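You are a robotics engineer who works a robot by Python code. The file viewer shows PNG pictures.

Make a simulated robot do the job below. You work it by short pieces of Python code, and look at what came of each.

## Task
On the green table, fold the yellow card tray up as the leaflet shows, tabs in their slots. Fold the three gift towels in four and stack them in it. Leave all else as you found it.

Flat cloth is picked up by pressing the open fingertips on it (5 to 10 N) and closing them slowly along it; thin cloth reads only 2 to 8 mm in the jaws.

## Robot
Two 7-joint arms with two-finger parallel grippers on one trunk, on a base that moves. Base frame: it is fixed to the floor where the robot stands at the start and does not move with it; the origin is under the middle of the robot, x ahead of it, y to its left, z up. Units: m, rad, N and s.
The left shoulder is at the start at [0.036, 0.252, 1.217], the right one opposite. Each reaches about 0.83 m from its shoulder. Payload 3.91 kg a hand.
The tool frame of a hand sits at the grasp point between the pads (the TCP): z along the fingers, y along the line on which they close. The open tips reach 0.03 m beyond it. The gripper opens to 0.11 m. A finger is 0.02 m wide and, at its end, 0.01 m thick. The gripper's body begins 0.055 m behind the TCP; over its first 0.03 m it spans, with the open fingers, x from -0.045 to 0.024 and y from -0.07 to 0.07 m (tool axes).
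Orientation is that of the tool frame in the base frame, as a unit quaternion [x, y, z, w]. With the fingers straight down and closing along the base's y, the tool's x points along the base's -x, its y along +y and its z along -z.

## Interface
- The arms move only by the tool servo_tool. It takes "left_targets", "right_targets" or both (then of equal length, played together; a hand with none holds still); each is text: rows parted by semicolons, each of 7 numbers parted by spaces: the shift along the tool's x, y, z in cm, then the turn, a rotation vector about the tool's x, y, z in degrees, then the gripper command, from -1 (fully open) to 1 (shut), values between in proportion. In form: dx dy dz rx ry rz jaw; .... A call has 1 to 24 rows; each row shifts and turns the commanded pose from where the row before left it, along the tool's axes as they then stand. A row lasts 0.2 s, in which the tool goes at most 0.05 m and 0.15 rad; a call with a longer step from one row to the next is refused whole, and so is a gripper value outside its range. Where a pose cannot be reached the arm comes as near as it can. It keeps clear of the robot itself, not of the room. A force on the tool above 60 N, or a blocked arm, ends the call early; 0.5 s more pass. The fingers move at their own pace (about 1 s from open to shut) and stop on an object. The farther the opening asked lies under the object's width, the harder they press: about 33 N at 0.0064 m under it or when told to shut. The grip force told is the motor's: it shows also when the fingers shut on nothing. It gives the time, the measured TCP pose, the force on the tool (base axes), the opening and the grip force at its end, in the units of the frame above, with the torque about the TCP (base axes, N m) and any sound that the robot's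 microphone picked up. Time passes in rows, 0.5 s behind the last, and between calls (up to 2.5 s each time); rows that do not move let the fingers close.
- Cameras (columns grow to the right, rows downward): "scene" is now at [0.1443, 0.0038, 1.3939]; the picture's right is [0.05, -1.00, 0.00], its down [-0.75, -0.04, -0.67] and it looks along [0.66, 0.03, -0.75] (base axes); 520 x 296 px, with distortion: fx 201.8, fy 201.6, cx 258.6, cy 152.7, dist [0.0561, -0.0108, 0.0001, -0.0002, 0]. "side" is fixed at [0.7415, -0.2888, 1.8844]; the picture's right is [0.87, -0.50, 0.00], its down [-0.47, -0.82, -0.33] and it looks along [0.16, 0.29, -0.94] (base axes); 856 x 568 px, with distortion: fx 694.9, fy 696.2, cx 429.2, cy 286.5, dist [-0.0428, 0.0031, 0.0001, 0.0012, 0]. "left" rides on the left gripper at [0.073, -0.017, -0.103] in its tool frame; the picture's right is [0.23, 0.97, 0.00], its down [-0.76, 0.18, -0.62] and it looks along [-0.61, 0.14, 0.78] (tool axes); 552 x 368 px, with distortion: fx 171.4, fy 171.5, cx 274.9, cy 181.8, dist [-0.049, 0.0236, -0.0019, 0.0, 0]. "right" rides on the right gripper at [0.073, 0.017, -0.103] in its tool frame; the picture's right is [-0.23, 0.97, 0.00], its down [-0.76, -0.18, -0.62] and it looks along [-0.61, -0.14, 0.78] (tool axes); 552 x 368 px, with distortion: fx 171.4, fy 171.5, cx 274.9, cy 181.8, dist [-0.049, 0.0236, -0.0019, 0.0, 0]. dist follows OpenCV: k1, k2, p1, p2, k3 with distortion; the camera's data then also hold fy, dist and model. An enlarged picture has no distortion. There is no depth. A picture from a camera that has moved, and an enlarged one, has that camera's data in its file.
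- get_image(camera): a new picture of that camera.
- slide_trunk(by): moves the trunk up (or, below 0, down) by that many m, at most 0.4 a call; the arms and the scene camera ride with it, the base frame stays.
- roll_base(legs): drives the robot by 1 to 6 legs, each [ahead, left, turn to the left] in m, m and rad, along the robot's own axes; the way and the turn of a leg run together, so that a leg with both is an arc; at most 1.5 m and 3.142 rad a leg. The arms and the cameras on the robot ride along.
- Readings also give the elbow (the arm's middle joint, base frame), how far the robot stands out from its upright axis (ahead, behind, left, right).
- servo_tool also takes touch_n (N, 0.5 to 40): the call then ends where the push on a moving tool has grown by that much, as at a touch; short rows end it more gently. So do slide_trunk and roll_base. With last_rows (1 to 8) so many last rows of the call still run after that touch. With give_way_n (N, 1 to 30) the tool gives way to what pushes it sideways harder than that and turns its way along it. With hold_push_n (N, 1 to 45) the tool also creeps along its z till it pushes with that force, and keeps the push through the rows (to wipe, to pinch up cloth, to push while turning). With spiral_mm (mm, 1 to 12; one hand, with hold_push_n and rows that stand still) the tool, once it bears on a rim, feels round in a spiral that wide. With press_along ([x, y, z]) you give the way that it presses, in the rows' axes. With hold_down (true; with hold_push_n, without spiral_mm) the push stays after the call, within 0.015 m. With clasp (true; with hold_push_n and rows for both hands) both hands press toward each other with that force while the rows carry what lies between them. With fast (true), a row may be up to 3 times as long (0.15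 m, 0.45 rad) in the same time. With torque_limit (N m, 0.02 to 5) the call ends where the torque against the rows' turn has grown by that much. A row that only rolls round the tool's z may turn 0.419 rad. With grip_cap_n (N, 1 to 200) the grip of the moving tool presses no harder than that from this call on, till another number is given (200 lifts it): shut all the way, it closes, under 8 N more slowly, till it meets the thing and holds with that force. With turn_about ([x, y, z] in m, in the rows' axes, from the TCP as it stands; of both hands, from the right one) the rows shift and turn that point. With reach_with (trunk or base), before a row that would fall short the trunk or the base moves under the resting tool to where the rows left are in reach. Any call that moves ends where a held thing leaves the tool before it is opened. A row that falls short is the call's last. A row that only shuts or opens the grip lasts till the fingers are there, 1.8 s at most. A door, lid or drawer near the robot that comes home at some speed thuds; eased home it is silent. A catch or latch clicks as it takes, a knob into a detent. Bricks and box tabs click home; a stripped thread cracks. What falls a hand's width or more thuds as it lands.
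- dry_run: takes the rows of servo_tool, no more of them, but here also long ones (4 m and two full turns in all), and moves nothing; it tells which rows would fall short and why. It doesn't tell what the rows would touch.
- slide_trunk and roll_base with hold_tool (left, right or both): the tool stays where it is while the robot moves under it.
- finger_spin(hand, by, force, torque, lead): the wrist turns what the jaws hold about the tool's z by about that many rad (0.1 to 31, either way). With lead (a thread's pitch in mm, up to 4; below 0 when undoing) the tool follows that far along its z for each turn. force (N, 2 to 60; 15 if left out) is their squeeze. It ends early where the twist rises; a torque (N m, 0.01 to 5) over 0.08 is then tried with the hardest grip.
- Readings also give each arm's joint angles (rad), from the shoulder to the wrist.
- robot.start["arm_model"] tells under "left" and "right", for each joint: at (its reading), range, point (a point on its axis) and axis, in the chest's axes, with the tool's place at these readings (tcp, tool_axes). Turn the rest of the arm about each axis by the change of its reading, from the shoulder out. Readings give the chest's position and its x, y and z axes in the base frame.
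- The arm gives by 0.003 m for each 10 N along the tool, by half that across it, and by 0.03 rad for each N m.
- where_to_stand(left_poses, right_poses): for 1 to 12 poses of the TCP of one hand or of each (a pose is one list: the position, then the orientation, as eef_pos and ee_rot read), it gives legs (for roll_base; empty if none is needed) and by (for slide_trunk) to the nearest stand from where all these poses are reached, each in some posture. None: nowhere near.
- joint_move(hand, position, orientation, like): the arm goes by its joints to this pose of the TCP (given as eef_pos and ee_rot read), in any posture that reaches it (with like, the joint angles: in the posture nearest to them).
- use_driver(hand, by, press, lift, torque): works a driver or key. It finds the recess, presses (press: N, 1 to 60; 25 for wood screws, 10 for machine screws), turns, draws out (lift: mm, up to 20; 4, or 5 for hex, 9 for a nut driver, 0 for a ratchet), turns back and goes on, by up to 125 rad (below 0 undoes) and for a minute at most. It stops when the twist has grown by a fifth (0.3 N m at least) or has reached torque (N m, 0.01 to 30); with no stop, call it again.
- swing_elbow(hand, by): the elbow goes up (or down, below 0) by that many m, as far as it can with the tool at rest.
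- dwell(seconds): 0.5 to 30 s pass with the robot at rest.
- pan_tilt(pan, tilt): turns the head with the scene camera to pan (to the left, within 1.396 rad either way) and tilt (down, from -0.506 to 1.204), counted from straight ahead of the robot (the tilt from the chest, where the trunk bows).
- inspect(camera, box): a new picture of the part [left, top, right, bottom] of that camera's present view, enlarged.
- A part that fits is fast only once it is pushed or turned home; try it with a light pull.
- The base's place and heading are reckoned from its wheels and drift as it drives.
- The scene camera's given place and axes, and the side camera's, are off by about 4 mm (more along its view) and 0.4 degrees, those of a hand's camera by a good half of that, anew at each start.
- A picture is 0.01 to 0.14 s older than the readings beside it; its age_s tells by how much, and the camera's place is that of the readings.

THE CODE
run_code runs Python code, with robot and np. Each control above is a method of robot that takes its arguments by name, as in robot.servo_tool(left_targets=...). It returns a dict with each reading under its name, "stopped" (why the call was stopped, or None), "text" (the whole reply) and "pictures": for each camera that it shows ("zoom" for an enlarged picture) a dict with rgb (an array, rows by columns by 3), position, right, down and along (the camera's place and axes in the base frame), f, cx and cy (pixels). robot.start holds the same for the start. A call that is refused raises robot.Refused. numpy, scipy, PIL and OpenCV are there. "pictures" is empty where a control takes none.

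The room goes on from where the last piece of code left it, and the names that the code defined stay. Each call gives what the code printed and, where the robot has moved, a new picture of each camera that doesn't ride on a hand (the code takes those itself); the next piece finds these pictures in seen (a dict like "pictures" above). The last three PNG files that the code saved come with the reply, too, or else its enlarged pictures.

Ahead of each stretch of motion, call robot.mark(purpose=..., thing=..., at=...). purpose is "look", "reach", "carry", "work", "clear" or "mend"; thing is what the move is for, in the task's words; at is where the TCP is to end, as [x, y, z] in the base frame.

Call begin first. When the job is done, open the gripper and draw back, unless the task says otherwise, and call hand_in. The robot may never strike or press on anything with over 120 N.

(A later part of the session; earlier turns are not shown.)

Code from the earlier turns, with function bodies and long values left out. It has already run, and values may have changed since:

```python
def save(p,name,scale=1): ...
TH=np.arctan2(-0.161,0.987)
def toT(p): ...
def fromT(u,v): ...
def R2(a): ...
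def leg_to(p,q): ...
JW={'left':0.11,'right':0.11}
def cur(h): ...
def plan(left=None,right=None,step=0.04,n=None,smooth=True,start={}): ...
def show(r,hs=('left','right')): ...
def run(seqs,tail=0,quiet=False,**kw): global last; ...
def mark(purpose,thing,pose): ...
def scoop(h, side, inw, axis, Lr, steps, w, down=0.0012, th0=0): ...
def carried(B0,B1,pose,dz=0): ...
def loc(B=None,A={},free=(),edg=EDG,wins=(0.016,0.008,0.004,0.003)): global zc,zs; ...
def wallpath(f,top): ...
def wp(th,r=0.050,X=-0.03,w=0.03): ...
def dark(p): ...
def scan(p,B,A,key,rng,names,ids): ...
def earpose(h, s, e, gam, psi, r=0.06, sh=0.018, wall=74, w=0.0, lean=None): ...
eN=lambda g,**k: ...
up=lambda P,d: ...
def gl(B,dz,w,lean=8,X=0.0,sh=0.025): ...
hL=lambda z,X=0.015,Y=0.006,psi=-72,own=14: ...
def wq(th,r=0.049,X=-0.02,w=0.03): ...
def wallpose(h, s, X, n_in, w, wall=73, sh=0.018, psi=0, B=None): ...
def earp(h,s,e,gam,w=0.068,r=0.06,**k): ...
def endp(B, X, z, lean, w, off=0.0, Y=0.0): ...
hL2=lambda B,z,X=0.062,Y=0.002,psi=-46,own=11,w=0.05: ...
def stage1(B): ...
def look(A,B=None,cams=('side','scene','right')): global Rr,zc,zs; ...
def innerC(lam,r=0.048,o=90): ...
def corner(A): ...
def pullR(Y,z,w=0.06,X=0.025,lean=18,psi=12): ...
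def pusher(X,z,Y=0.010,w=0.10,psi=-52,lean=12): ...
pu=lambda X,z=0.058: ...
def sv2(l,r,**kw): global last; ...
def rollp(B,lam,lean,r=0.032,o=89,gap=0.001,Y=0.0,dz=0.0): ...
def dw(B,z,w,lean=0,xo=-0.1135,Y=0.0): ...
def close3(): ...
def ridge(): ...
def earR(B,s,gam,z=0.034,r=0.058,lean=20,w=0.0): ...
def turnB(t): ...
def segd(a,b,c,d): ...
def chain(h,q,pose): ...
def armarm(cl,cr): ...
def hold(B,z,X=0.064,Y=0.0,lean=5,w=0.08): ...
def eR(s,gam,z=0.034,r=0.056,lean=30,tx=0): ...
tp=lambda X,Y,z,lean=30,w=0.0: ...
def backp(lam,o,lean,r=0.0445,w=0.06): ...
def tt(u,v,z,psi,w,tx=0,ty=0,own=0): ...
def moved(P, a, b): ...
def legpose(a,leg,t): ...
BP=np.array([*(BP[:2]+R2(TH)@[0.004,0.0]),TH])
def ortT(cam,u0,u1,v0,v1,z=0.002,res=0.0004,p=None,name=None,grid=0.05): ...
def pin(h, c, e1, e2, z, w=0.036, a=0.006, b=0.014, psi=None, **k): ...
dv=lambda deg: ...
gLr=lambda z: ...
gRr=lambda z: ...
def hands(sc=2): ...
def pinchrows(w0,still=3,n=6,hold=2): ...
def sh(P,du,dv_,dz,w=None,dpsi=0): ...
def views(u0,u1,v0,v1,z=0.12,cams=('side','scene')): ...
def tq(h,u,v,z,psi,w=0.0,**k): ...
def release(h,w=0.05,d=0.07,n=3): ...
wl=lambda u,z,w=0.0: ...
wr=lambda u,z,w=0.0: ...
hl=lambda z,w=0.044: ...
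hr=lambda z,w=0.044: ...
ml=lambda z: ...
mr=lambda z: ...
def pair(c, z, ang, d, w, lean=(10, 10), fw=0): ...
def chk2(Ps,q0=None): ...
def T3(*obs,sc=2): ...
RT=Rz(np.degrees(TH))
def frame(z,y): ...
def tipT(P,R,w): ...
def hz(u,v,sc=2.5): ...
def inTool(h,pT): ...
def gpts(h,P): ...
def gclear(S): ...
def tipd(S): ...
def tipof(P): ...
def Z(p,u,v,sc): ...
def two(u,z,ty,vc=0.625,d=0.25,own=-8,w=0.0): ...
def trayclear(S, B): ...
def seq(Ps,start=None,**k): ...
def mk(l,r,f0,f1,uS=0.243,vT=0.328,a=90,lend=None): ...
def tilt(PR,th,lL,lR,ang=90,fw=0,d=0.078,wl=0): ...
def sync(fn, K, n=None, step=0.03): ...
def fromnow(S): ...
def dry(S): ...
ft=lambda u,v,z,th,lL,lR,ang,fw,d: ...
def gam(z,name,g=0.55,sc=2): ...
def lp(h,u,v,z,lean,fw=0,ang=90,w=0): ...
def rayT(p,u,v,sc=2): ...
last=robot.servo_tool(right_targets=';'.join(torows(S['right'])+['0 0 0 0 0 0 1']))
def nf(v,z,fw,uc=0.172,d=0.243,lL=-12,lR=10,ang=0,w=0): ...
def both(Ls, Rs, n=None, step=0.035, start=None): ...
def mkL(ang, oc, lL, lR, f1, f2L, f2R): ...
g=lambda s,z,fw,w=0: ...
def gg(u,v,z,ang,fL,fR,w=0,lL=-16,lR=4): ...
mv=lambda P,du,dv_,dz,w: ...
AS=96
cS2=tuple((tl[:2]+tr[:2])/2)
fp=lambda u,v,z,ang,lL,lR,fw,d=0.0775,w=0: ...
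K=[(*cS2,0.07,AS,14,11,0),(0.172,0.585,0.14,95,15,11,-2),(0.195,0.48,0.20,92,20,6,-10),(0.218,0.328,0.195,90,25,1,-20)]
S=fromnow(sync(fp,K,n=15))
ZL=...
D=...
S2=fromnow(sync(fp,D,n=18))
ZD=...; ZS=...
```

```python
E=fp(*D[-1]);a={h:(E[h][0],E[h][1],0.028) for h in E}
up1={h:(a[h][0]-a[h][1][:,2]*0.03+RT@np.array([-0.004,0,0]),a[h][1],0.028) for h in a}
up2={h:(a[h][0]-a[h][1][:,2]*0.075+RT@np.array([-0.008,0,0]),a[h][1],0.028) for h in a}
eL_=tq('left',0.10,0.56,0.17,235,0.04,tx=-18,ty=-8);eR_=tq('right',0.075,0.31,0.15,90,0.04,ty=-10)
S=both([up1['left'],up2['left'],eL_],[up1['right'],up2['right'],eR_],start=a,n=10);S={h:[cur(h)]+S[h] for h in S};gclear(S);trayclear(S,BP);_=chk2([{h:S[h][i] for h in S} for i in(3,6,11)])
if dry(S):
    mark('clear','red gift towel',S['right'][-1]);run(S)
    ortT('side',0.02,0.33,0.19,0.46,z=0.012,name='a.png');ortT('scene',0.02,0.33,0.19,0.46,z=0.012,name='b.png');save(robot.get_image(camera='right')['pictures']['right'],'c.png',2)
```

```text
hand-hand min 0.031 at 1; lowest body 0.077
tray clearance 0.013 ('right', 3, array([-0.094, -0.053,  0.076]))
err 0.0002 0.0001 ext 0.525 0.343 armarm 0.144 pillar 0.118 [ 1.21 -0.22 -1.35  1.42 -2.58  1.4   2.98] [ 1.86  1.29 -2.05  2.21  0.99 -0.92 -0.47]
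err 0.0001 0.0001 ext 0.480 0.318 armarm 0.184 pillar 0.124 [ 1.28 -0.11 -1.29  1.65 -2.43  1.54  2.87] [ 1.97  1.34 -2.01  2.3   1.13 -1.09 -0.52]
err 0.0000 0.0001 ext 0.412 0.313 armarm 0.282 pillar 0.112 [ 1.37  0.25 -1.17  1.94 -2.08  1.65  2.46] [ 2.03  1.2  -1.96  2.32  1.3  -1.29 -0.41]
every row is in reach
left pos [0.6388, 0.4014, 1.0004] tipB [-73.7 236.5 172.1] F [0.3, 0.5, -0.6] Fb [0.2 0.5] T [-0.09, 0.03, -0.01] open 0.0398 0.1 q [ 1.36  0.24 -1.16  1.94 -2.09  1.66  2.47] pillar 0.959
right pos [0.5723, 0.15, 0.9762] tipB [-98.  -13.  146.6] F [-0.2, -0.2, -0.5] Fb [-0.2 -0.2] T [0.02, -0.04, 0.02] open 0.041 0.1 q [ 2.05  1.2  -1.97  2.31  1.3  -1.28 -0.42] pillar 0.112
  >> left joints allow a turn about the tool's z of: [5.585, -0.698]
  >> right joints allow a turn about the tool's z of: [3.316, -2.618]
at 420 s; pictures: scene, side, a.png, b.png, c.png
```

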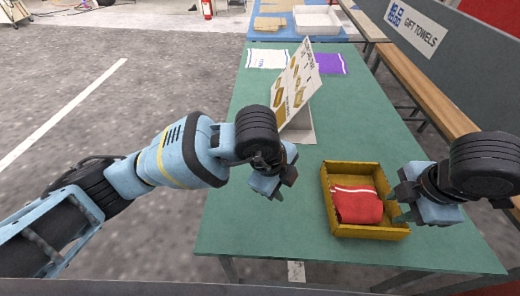

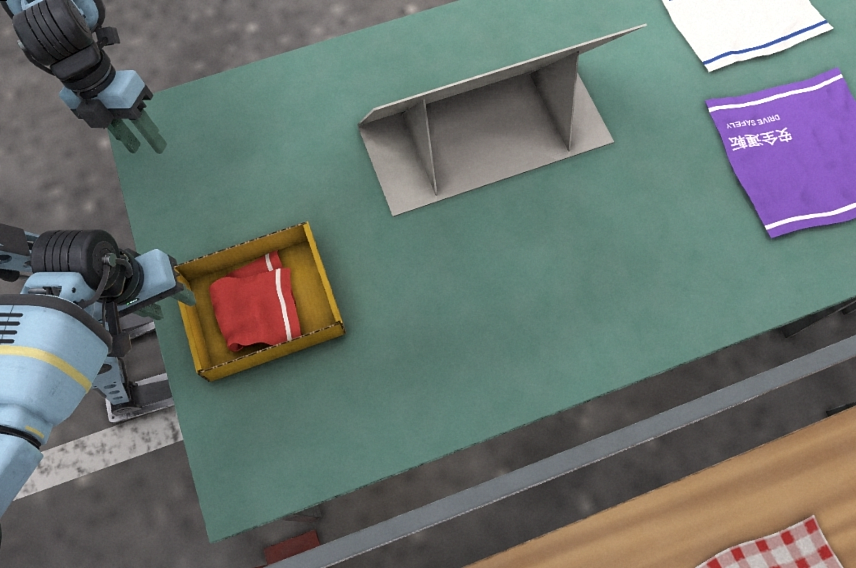

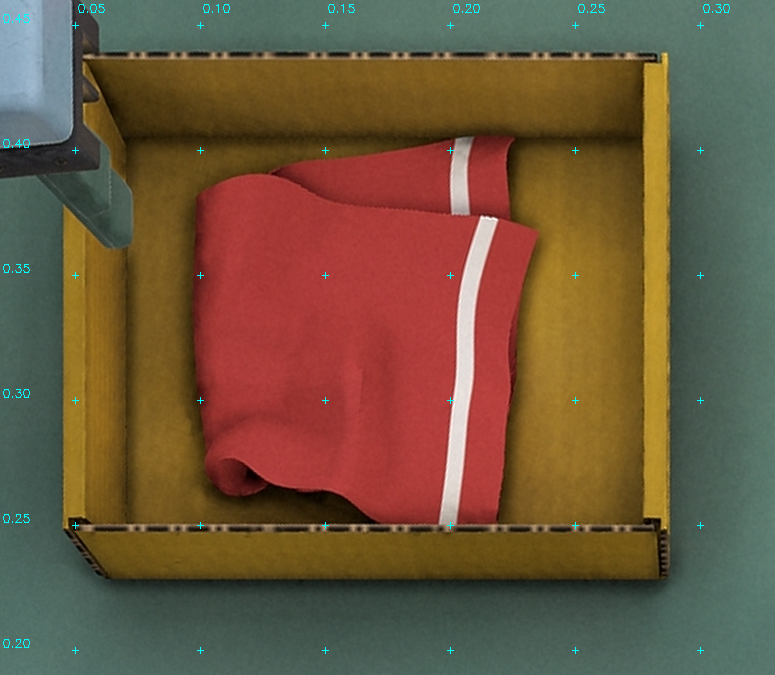

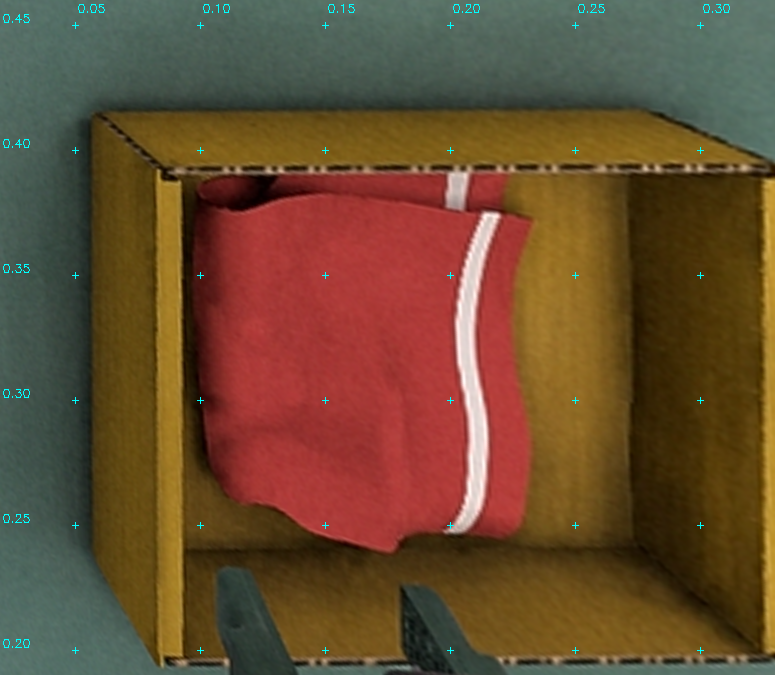

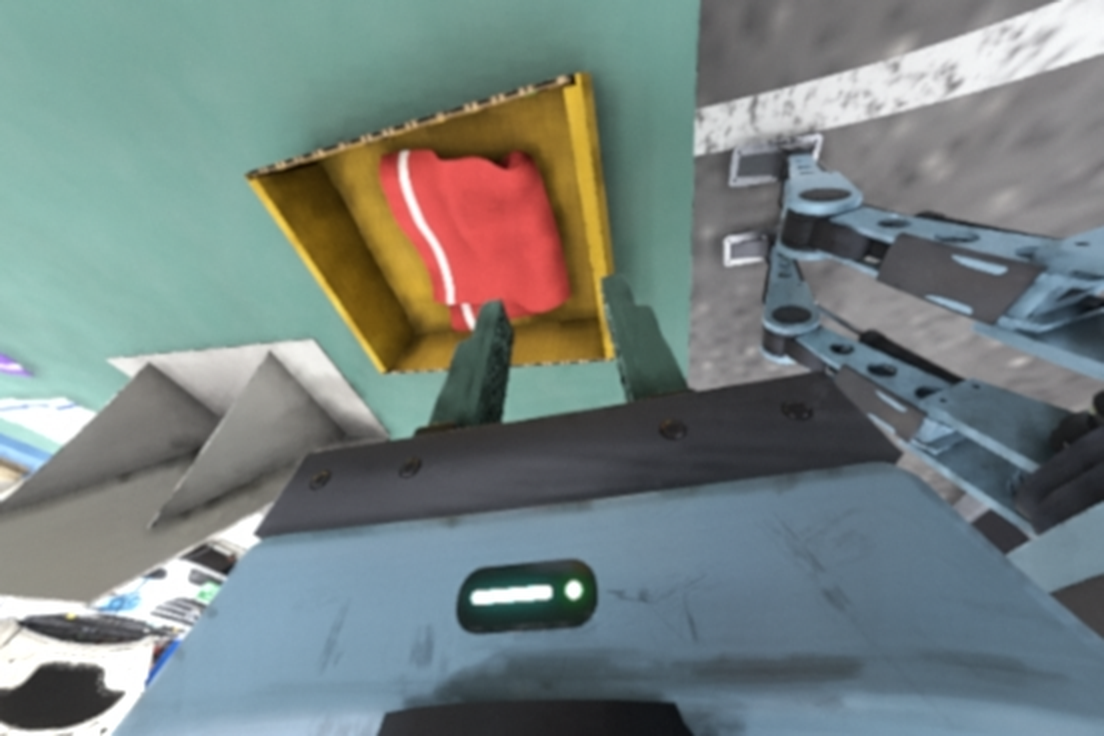

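```python
print(last['text'][-420:])
B0=np.array(last['robot x, y, heading']);print(toT(np.r_[B0[:2],0]),np.degrees(B0[2]-TH))
def bp(u,v,hd): return np.array([*fromT(u,v)[:2],TH+np.radians(hd)])
WP=[B0,bp(-0.33,1.13,-8),bp(0.50,1.36,-35),bp(1.13,1.10,-90)]
legs=[leg_to(a,b) for a,b in zip(WP[:-1],WP[1:])];print(np.round(legs,3))
def rel2T(p,x,y): return toT(np.r_[p[:2]+R2(p[2])@np.array([x,y]),0])[:2]
for a,l in zip(WP,legs):
    for t in(0.25,0.5,0.75,1):
        p=legpose(a,l,t);c=toT(np.r_[p[:2],0])[:2]
        print(c.round(2),'leg dist %.2f'%np.hypot(*(c-[np.clip(c[0],0.04,1.43),np.clip(c[1],0.04,0.73)])),'tray far corners',rel2T(p,0.55,-0.265).round(2),rel2T(p,0.55,-0.085).round(2))
hands()
```

```text
a turn about the tool's z of: [5.585, -0.698]
right joints allow a turn about the tool's z of: [3.316, -2.618]
trunk travel left (down, up): [-0.472, 0.043]
robot x, y, heading: [0.2499, 0.5015, -0.155]
stands out: [0.45, 0.28, 0.37, 0.62]
chest position: [0.2663, 0.4987, 1.2226]
chest axes: [[0.945, -0.1503, -0.2907], [0.157, 0.9876, -0.0003], [0.2871, -0.0454, 0.9568]]
head pan, tilt: [0.049, 0.843]
stops so far: 1
[-0.3049  0.6048] 0.3836781606052255
[[-0.06   0.523 -0.146]
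 [ 0.694  0.523 -0.471]
 [ 0.542  0.456 -0.96 ]]
[-0.32  0.74] leg dist 0.36 tray far corners [0.22 0.45] [0.23 0.63]
[-0.33  0.87] leg dist 0.39 tray far corners [0.2  0.57] [0.22 0.75]
[-0.33  1.  ] leg dist 0.46 tray far corners [0.19 0.68] [0.21 0.86]
[-0.33  1.13] leg dist 0.54 tray far corners [0.18 0.79] [0.2  0.97]
[-0.13  1.22] leg dist 0.52 tray far corners [0.33 0.83] [0.38 1.  ]
[0.07 1.29] leg dist 0.56 tray far corners [0.49 0.85] [0.55 1.01]
[0.28 1.34] leg dist 0.61 tray far corners [0.64 0.85] [0.73 1.  ]
[0.5  1.36] leg dist 0.63 tray far corners [0.8  0.83] [0.9  0.97]
[0.68 1.35] leg dist 0.62 tray far corners [0.84 0.77] [0.98 0.88]
[0.85 1.31] leg dist 0.58 tray far corners [0.87 0.7 ] [1.03 0.78]
[1.   1.22] leg dist 0.49 tray far corners [0.87 0.62] [1.05 0.67]
[1.13 1.1 ] leg dist 0.37 tray far corners [0.87 0.55] [1.05 0.55]
at 420 s; pictures: l.png, r.png
```

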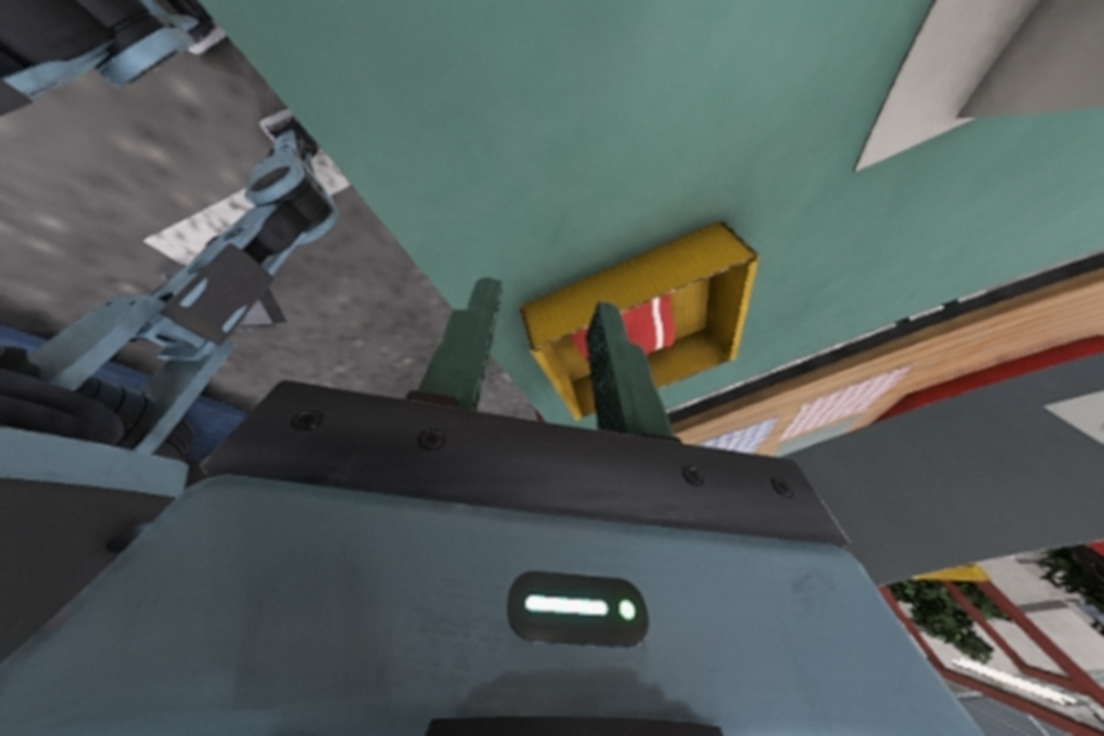

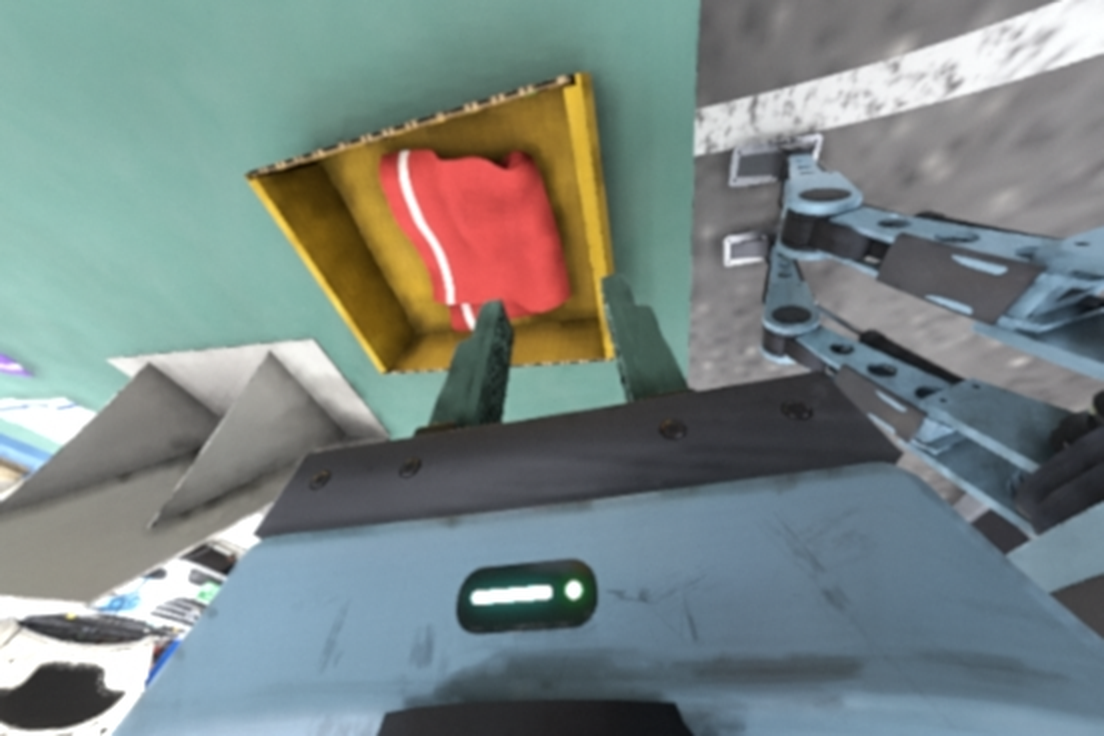

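```python
G=tq('right',0.0632,0.323,0.031,90,0.03);G1=tq('right',0.0632,0.323,0.09,90,0.034)
LT=tq('left',0.12,0.74,0.20,185,0.058)
S=both([tq('left',0.11,0.65,0.19,210,0.05,tx=-8),LT],[G1,G],n=8);gclear(S);q=chk2([{h:S[h][i] for h in S} for i in(3,6,8)])
if dry(S):
    mark('reach','yellow card tray',G);run(S)
    last=robot.servo_tool(right_targets='0 0 0 0 0 0 1',grip_cap_n=12);JW['right']=0;show(last)
    ortT('side',0.02,0.33,0.19,0.46,z=0.012,name='a.png');save(robot.get_image(camera='right')['pictures']['right'],'c.png',2)
```

```text
hand-hand min 0.159 at 0; lowest body 0.113
err 0.0000 0.0000 ext 0.416 0.336 armarm 0.325 pillar 0.118 [ 1.46  0.36 -1.15  1.92 -1.86  1.74  2.08] [ 1.96  1.11 -2.01  2.23  1.34 -1.25 -0.41]
err 0.0001 0.0000 ext 0.414 0.360 armarm 0.380 pillar 0.127 [ 1.52  0.48 -1.16  1.93 -1.76  1.83  1.67] [ 1.88  1.05 -2.05  2.14  1.31 -1.18 -0.42]
err 0.0000 0.0000 ext 0.407 0.373 armarm 0.424 pillar 0.133 [ 1.55  0.58 -1.18  1.96 -1.74  1.87  1.39] [ 1.81  1.02 -2.08  2.09  1.25 -1.12 -0.41]
every row is in reach
left pos [0.692, 0.5665, 1.0322] tipB [-52.3 417.2 202.2] F [0.2, 0.1, 0.2] Fb [0.2 0.1] T [-0.01, 0.02, 0.01] open 0.0578 0.1 q [ 1.67  0.61 -1.31  1.95 -1.67  1.76  1.39] pillar 1.073
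right pos [0.5676, 0.1637, 0.858] tipB [-110.    -0.4   28. ] F [0.1, -0.2, 0.1] Fb [ 0.1 -0.2] T [0.02, 0.01, 0.01] open 0.0311 0.1 q [ 1.79  1.02 -2.05  2.09  1.24 -1.12 -0.41] pillar 0.131
  >> left joints allow a turn about the tool's z of: [4.363, -1.571]
  >> right joints allow a turn about the tool's z of: [3.491, -2.618]
left pos [0.6918, 0.566, 1.0319] tipB [-52.4 416.6 201.9] F [-0.1, 0.0, -0.1] Fb [-0.1 -0. ] T [0.0, -0.02, 0.01] open 0.0578 0.0 q [ 1.67  0.61 -1.31  1.95 -1.67  1.76  1.4 ] pillar 1.071
right pos [0.5676, 0.1635, 0.8581] tipB [-110.    -0.6   28.1] F [0.0, -0.4, 0.2] Fb [ 0.1 -0.4] T [0.05, 0.08, 0.0] open 0.0092 15.6 q [ 1.79  1.02 -2.05  2.09  1.25 -1.12 -0.42] pillar 0.131
  >> left_mean force: [-0.18, -0.01, -0.03]
  >> right_mean force: [-0.02, -0.28, 0.14]
  >> right joints allow a turn about the tool's z of: [3.491, -2.618]
at 424 s; pictures: scene, side, a.png, c.png
```

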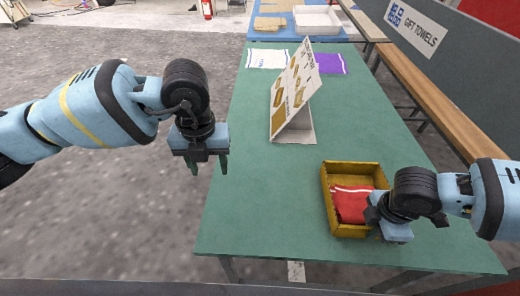

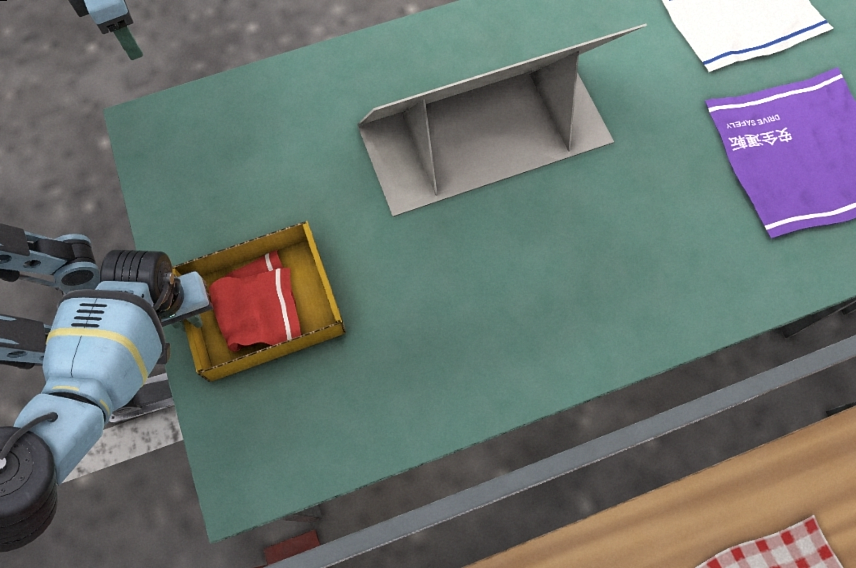

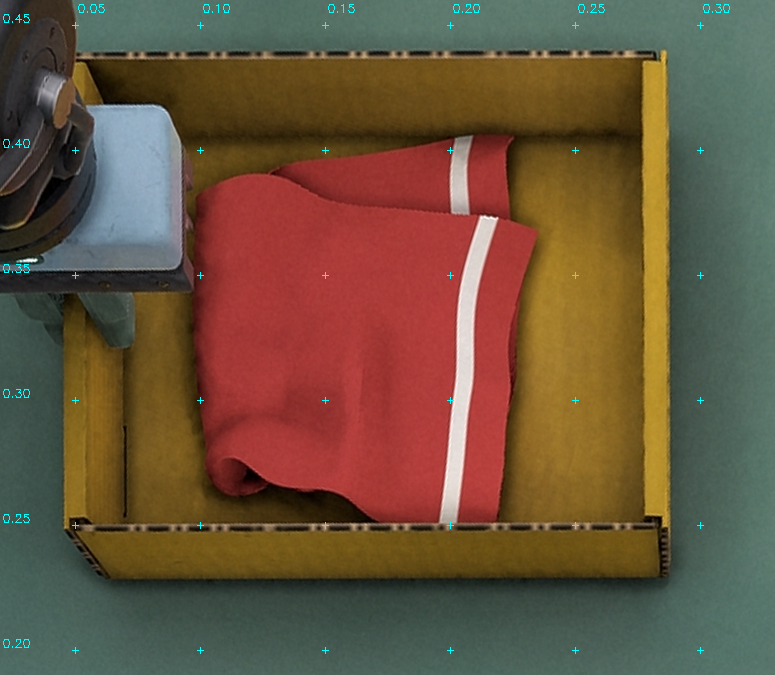

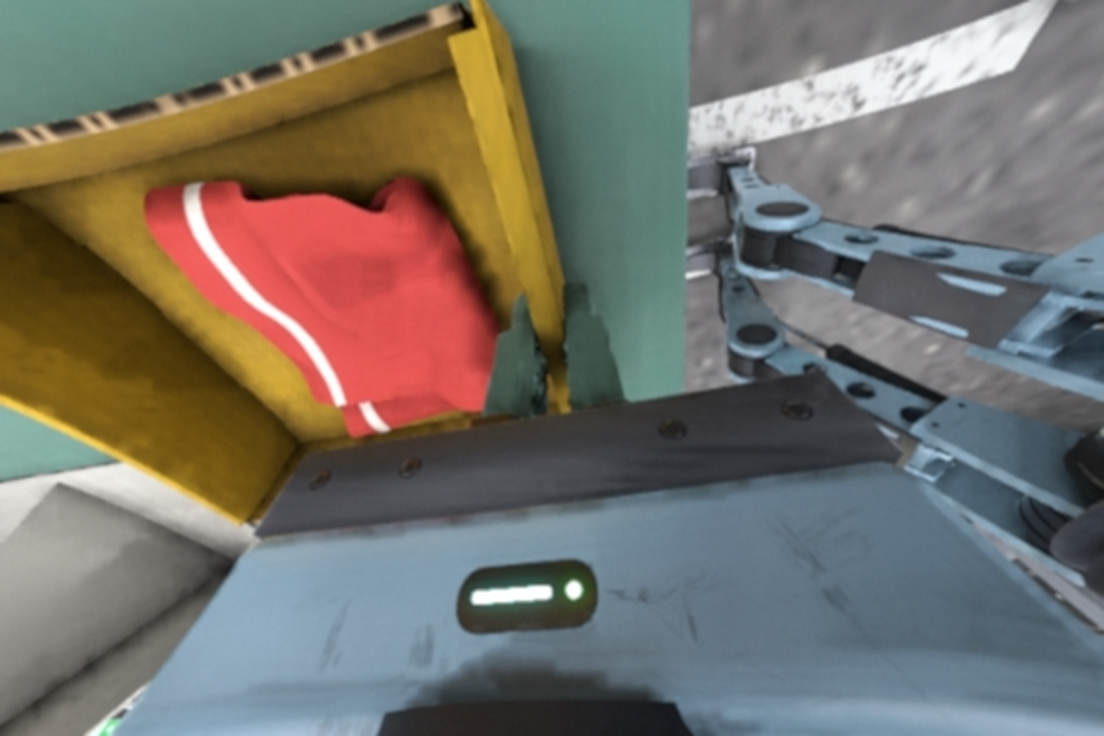

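```python
U1=tq('right',0.063,0.328,0.07,90,0);U2=tq('right',0.05,0.42,0.135,90,0)
S=plan(right=[U1,U2],n=8);gclear(S)
if dry(S):
    mark('carry','yellow card tray',U2);run(S)
    views(0.02,0.3,0.3,0.54,z=0.2)
```

```text
hand-hand min 0.199 at 8; lowest body 0.113
every row is in reach
right pos [0.5709, 0.2624, 0.9614] tipB [-122.7   97.4  131.4] F [0.3, -0.2, -1.0] Fb [ 0.3 -0.1] T [0.03, 0.14, 0.0] open 0.0091 15.5 q [ 1.96  0.81 -1.9   2.24  1.45 -1.33 -0.13] pillar 0.179
  >> right joints allow a turn about the tool's z of: [3.142, -2.793]
at 426 s; pictures: scene, side, a.png, b.png
```

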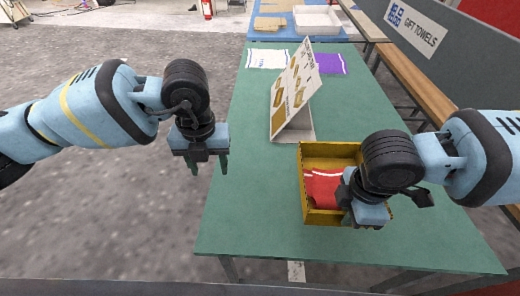

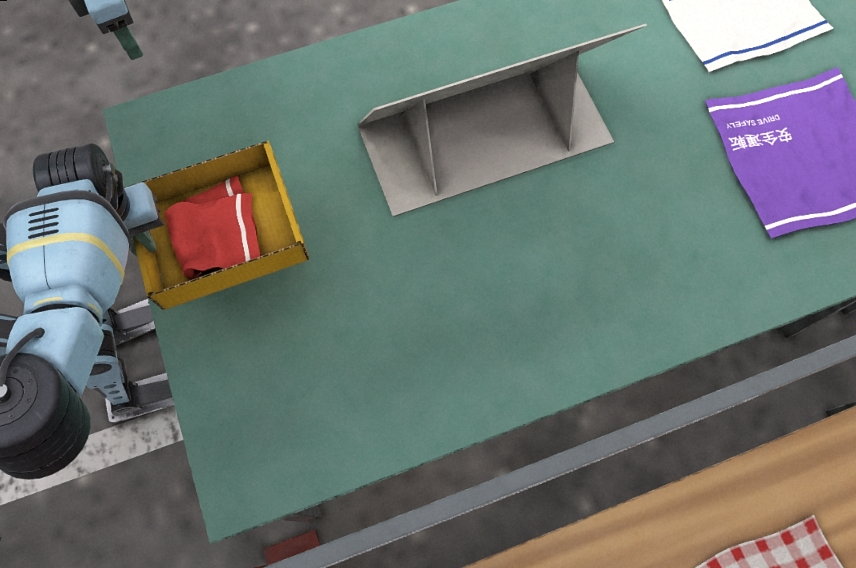

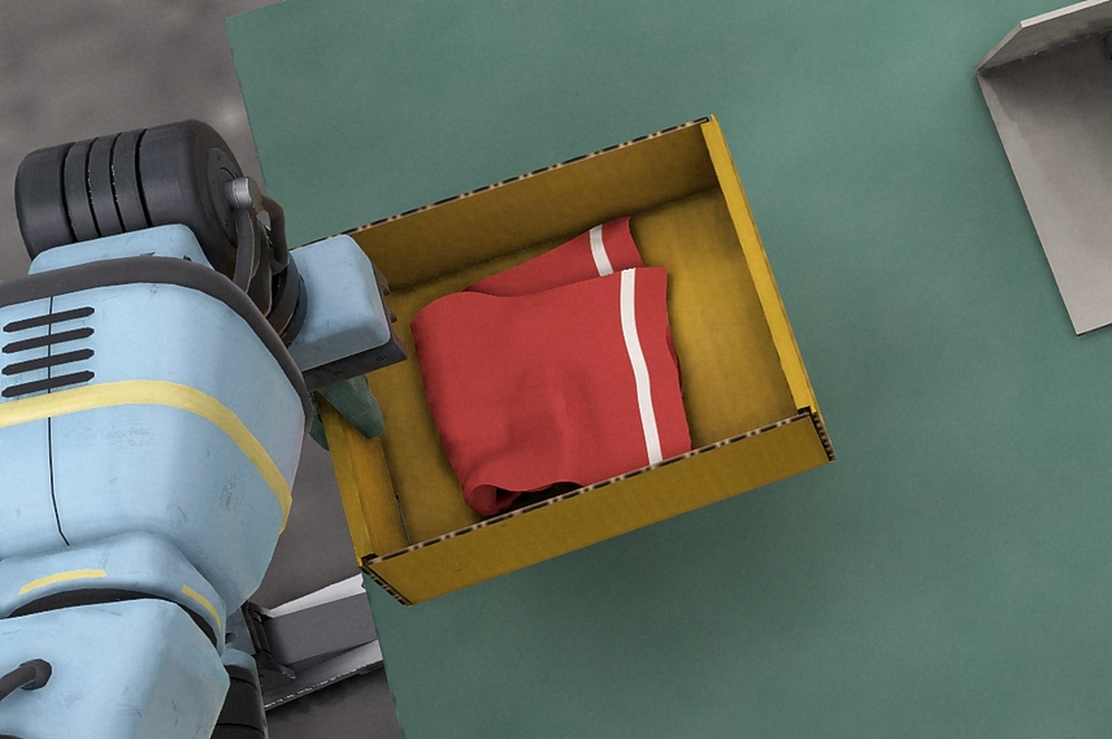

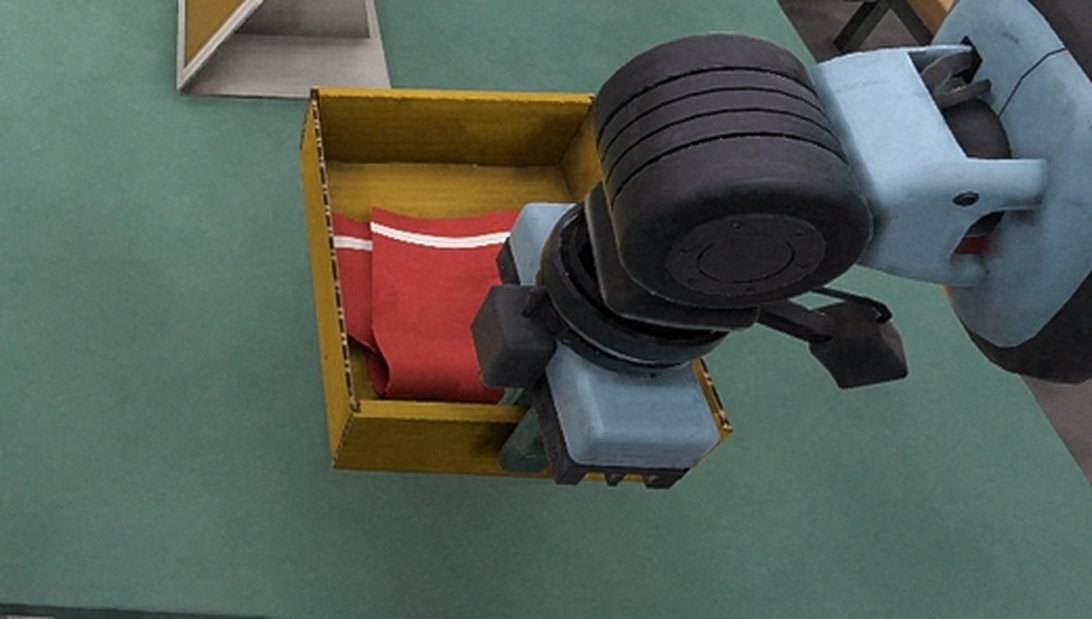

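```python
B0=np.array(last['robot x, y, heading'])
WP=[B0,bp(-0.33,1.13,-8),bp(0.50,1.41,-35),bp(1.15,1.22,-90)]
legs=[leg_to(a,b) for a,b in zip(WP[:-1],WP[1:])];print(np.round(legs,3))
for a,l in zip(WP,legs):
    for t in(0.25,0.5,0.75,1):
        p=legpose(a,l,t);print(toT(np.r_[p[:2],0])[:2].round(2),rel2T(p,0.585,-0.275).round(2),'elbow',rel2T(p,0.2,-0.52).round(2))
mark('carry','yellow card tray',moved(cur('right')[0],B0,WP[-1]))
last=robot.roll_base(legs=legs);show(last);print(last['text'][-400:])
```

```text
[[-0.06   0.523 -0.146]
 [ 0.676  0.57  -0.471]
 [ 0.487  0.508 -0.96 ]]
[-0.32  0.74] [0.26 0.44] elbow [-0.13  0.21]
[-0.33  0.87] [0.24 0.55] elbow [-0.16  0.33]
[-0.33  1.  ] [0.22 0.66] elbow [-0.19  0.46]
[-0.33  1.13] [0.21 0.78] elbow [-0.2   0.59]
[-0.14  1.24] [0.36 0.82] elbow [-0.08  0.68]
[0.07 1.32] [0.51 0.85] elbow [0.06 0.76]
[0.28 1.38] [0.67 0.86] elbow [0.21 0.82]
[0.5  1.41] [0.82 0.85] elbow [0.37 0.87]
[0.68 1.42] [0.85 0.8 ] elbow [0.42 0.93]
[0.85 1.39] [0.87 0.75] elbow [0.48 0.98]
[1.01 1.33] [0.88 0.69] elbow [0.55 1.01]
[1.15 1.22] [0.88 0.64] elbow [0.63 1.02]
left pos [1.8347, 0.3876, 1.0315] tipB [1104.5  424.7  201.5] F [0.1, -0.1, -0.3] Fb [ 0.1 -0.1] T [0.03, 0.01, 0.01] open 0.0578 0.0 q [ 1.66  0.61 -1.32  1.95 -1.67  1.76  1.39] pillar 1.801
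right pos [1.5354, 0.52, 0.9617] tipB [787.7 507.1 131.7] F [-0.4, -0.1, -1.1] Fb [-0.4 -0.2] T [0.1, -0.06, 0.01] open 0.0091 15.3 q [ 1.96  0.82 -1.9   2.24  1.45 -1.33 -0.13] pillar 1.171
  >> cut short: leg 3
02, 2.241, 1.454, -1.328, -0.134]
right_elbow: [1.265, 0.6451, 1.2299]
trunk travel left (down, up): [-0.472, 0.042]
robot x, y, heading: [1.7874, 0.8323, -1.765]
stands out: [0.53, 0.28, 0.49, 0.55]
chest position: [1.783, 0.8154, 1.223]
chest axes: [[-0.1866, -0.9388, -0.2897], [0.9808, -0.1949, -0.0001], [-0.0564, -0.2842, 0.9571]]
head pan, tilt: [0.049, 0.843]
stops so far: 1
cut short: leg 3
at 441 s; pictures: scene, side
```

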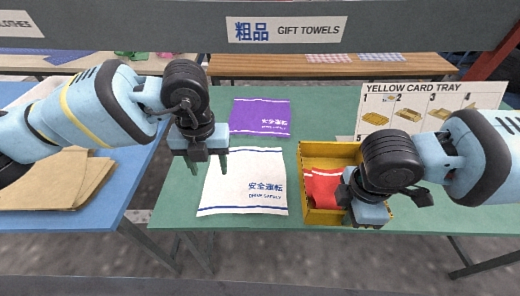

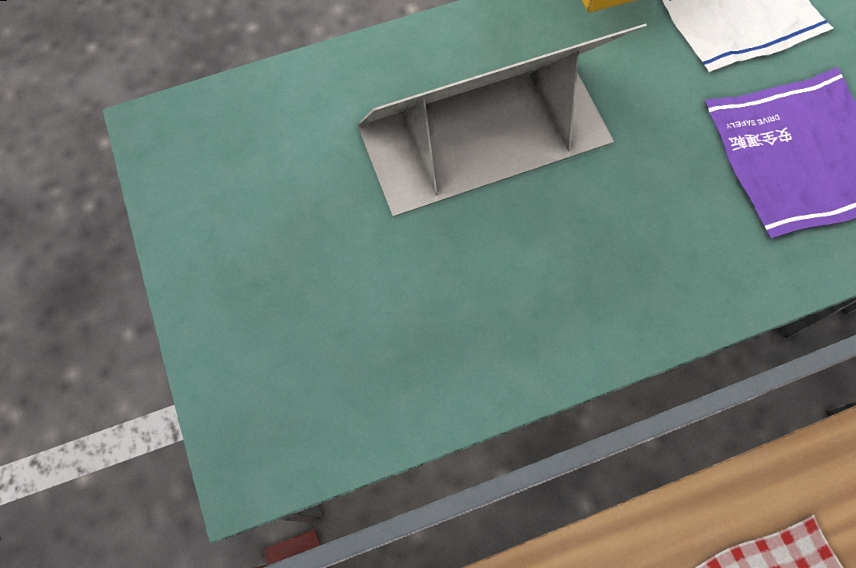

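```python
print(last['stopped']);B1=np.array(last['robot x, y, heading']);print(toT(np.r_[B1[:2],0]),np.degrees(B1[2]-TH),WP[-1],B1)
ortT('scene',0.8,1.55,0.05,0.85,res=0.0008,name='a.png');ortT('side',0.8,1.55,0.05,0.85,res=0.0008,name='b.png')
save(robot.get_image(camera='scene')['pictures']['scene'],'c.png',2.2)
```

```text
None
[1.1592 1.1788] -91.8625268554573 [ 1.7849  0.8744 -1.7325] [ 1.7874  0.8323 -1.765 ]
at 441 s; pictures: a.png, b.png, c.png
```

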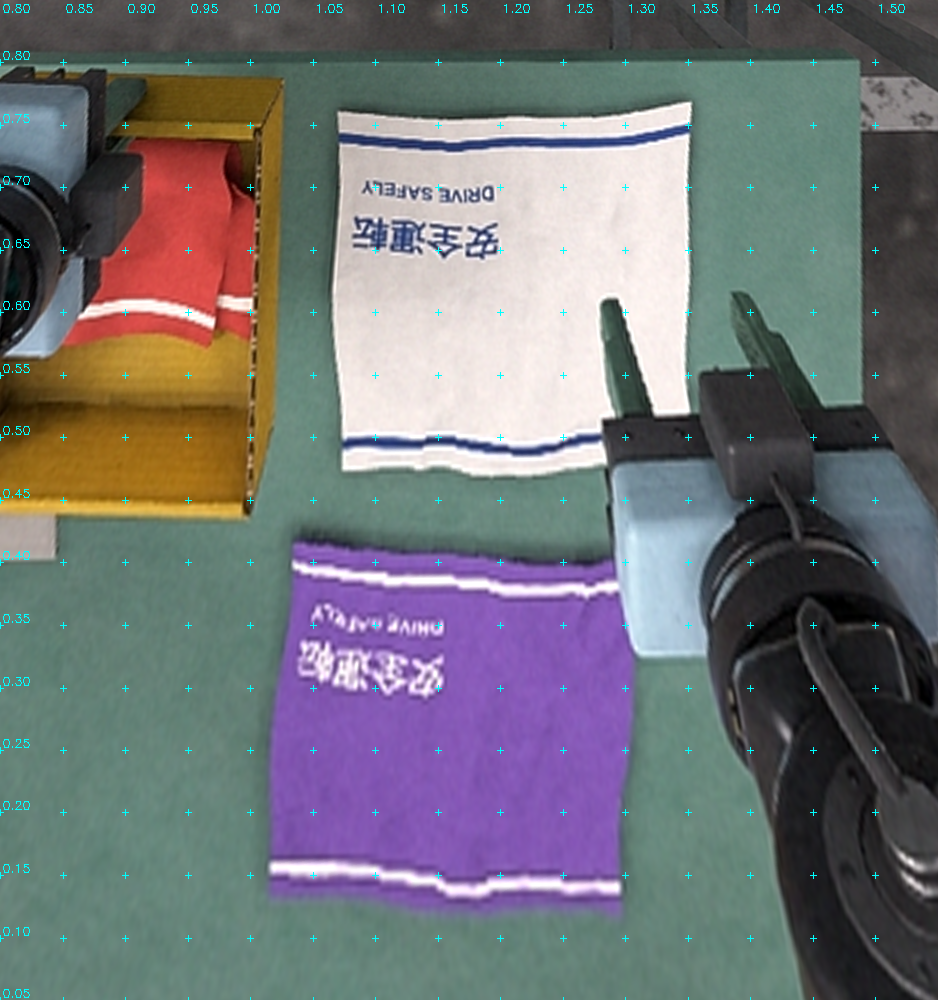

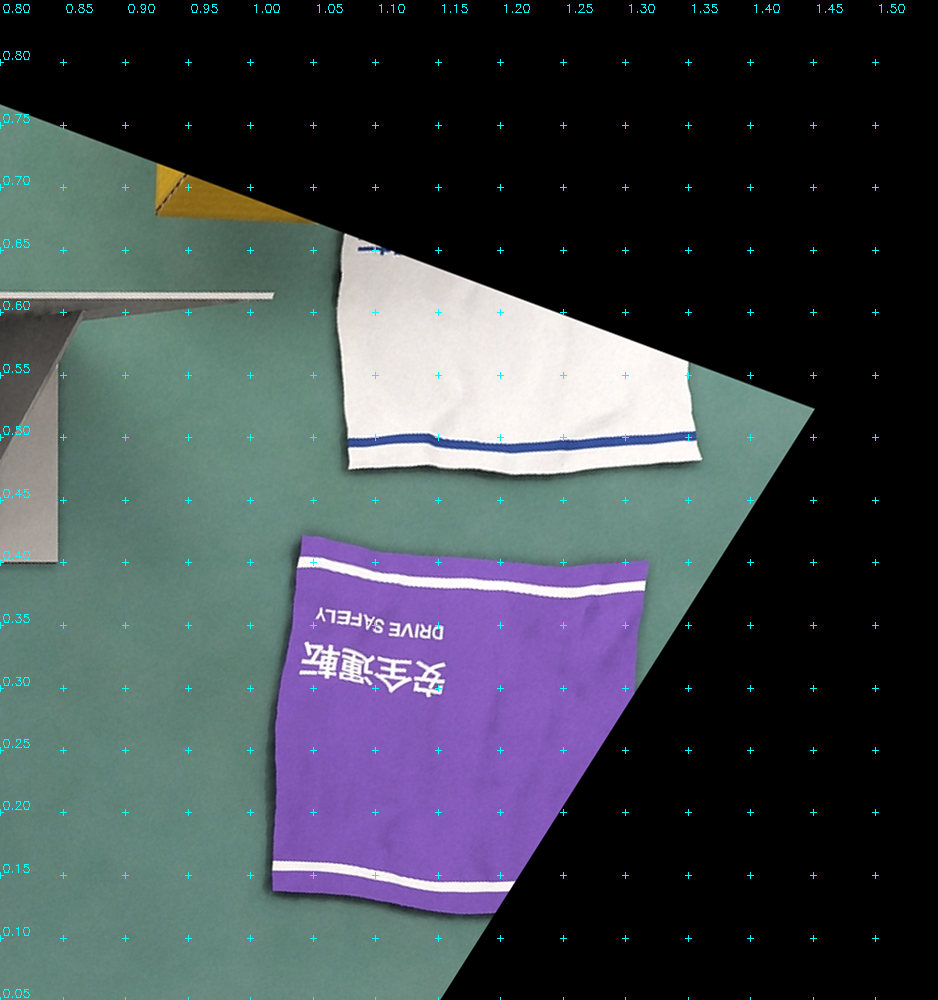

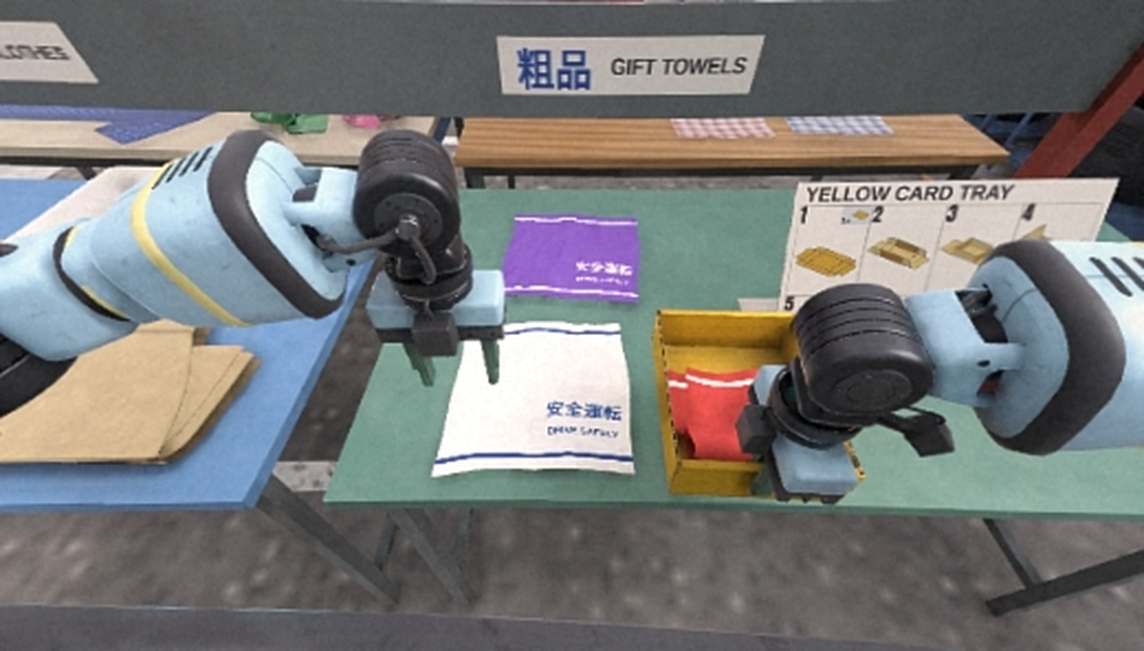

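```python
goal=bp(1.16,1.10,-90);lg=leg_to(B1,goal);print(lg)
mark('carry','yellow card tray',moved(cur('right')[0],B1,goal))
last=robot.roll_base(legs=[lg]);show(last);B2=np.array(last['robot x, y, heading']);print(toT(np.r_[B2[:2],0]),np.degrees(B2[2]-TH),tipof(cur('left')),tipof(cur('right')))
ortT('scene',0.8,1.55,0.05,0.85,res=0.0008,name='a.png');save(robot.get_image(camera='right')['pictures']['right'],'c.png',2)
```

```text
[0.07878720029671046, 0.0020384876315486518, 0.03250722603454648]
left pos [1.8356, 0.3131, 1.0319] tipB [1117.4  351.4  201.9] F [0.3, 0.0, -0.2] Fb [0.3 0. ] T [0.02, 0.04, 0.01] open 0.0578 0.0 q [ 1.66  0.61 -1.32  1.95 -1.67  1.76  1.39] pillar 1.778
right pos [1.5323, 0.4367, 0.9616] tipB [798.  424.3 131.6] F [0.0, 0.1, -1.1] Fb [-0.   0.1] T [0.09, 0.0, 0.01] open 0.0091 16.0 q [ 1.96  0.82 -1.9   2.24  1.45 -1.33 -0.13] pillar 1.103
[1.1589 1.1   ] -90.43013236763025 [1.2904 0.6744 0.2019] [0.971  0.7473 0.1316]
at 443 s; pictures: scene, side, a.png, c.png
```

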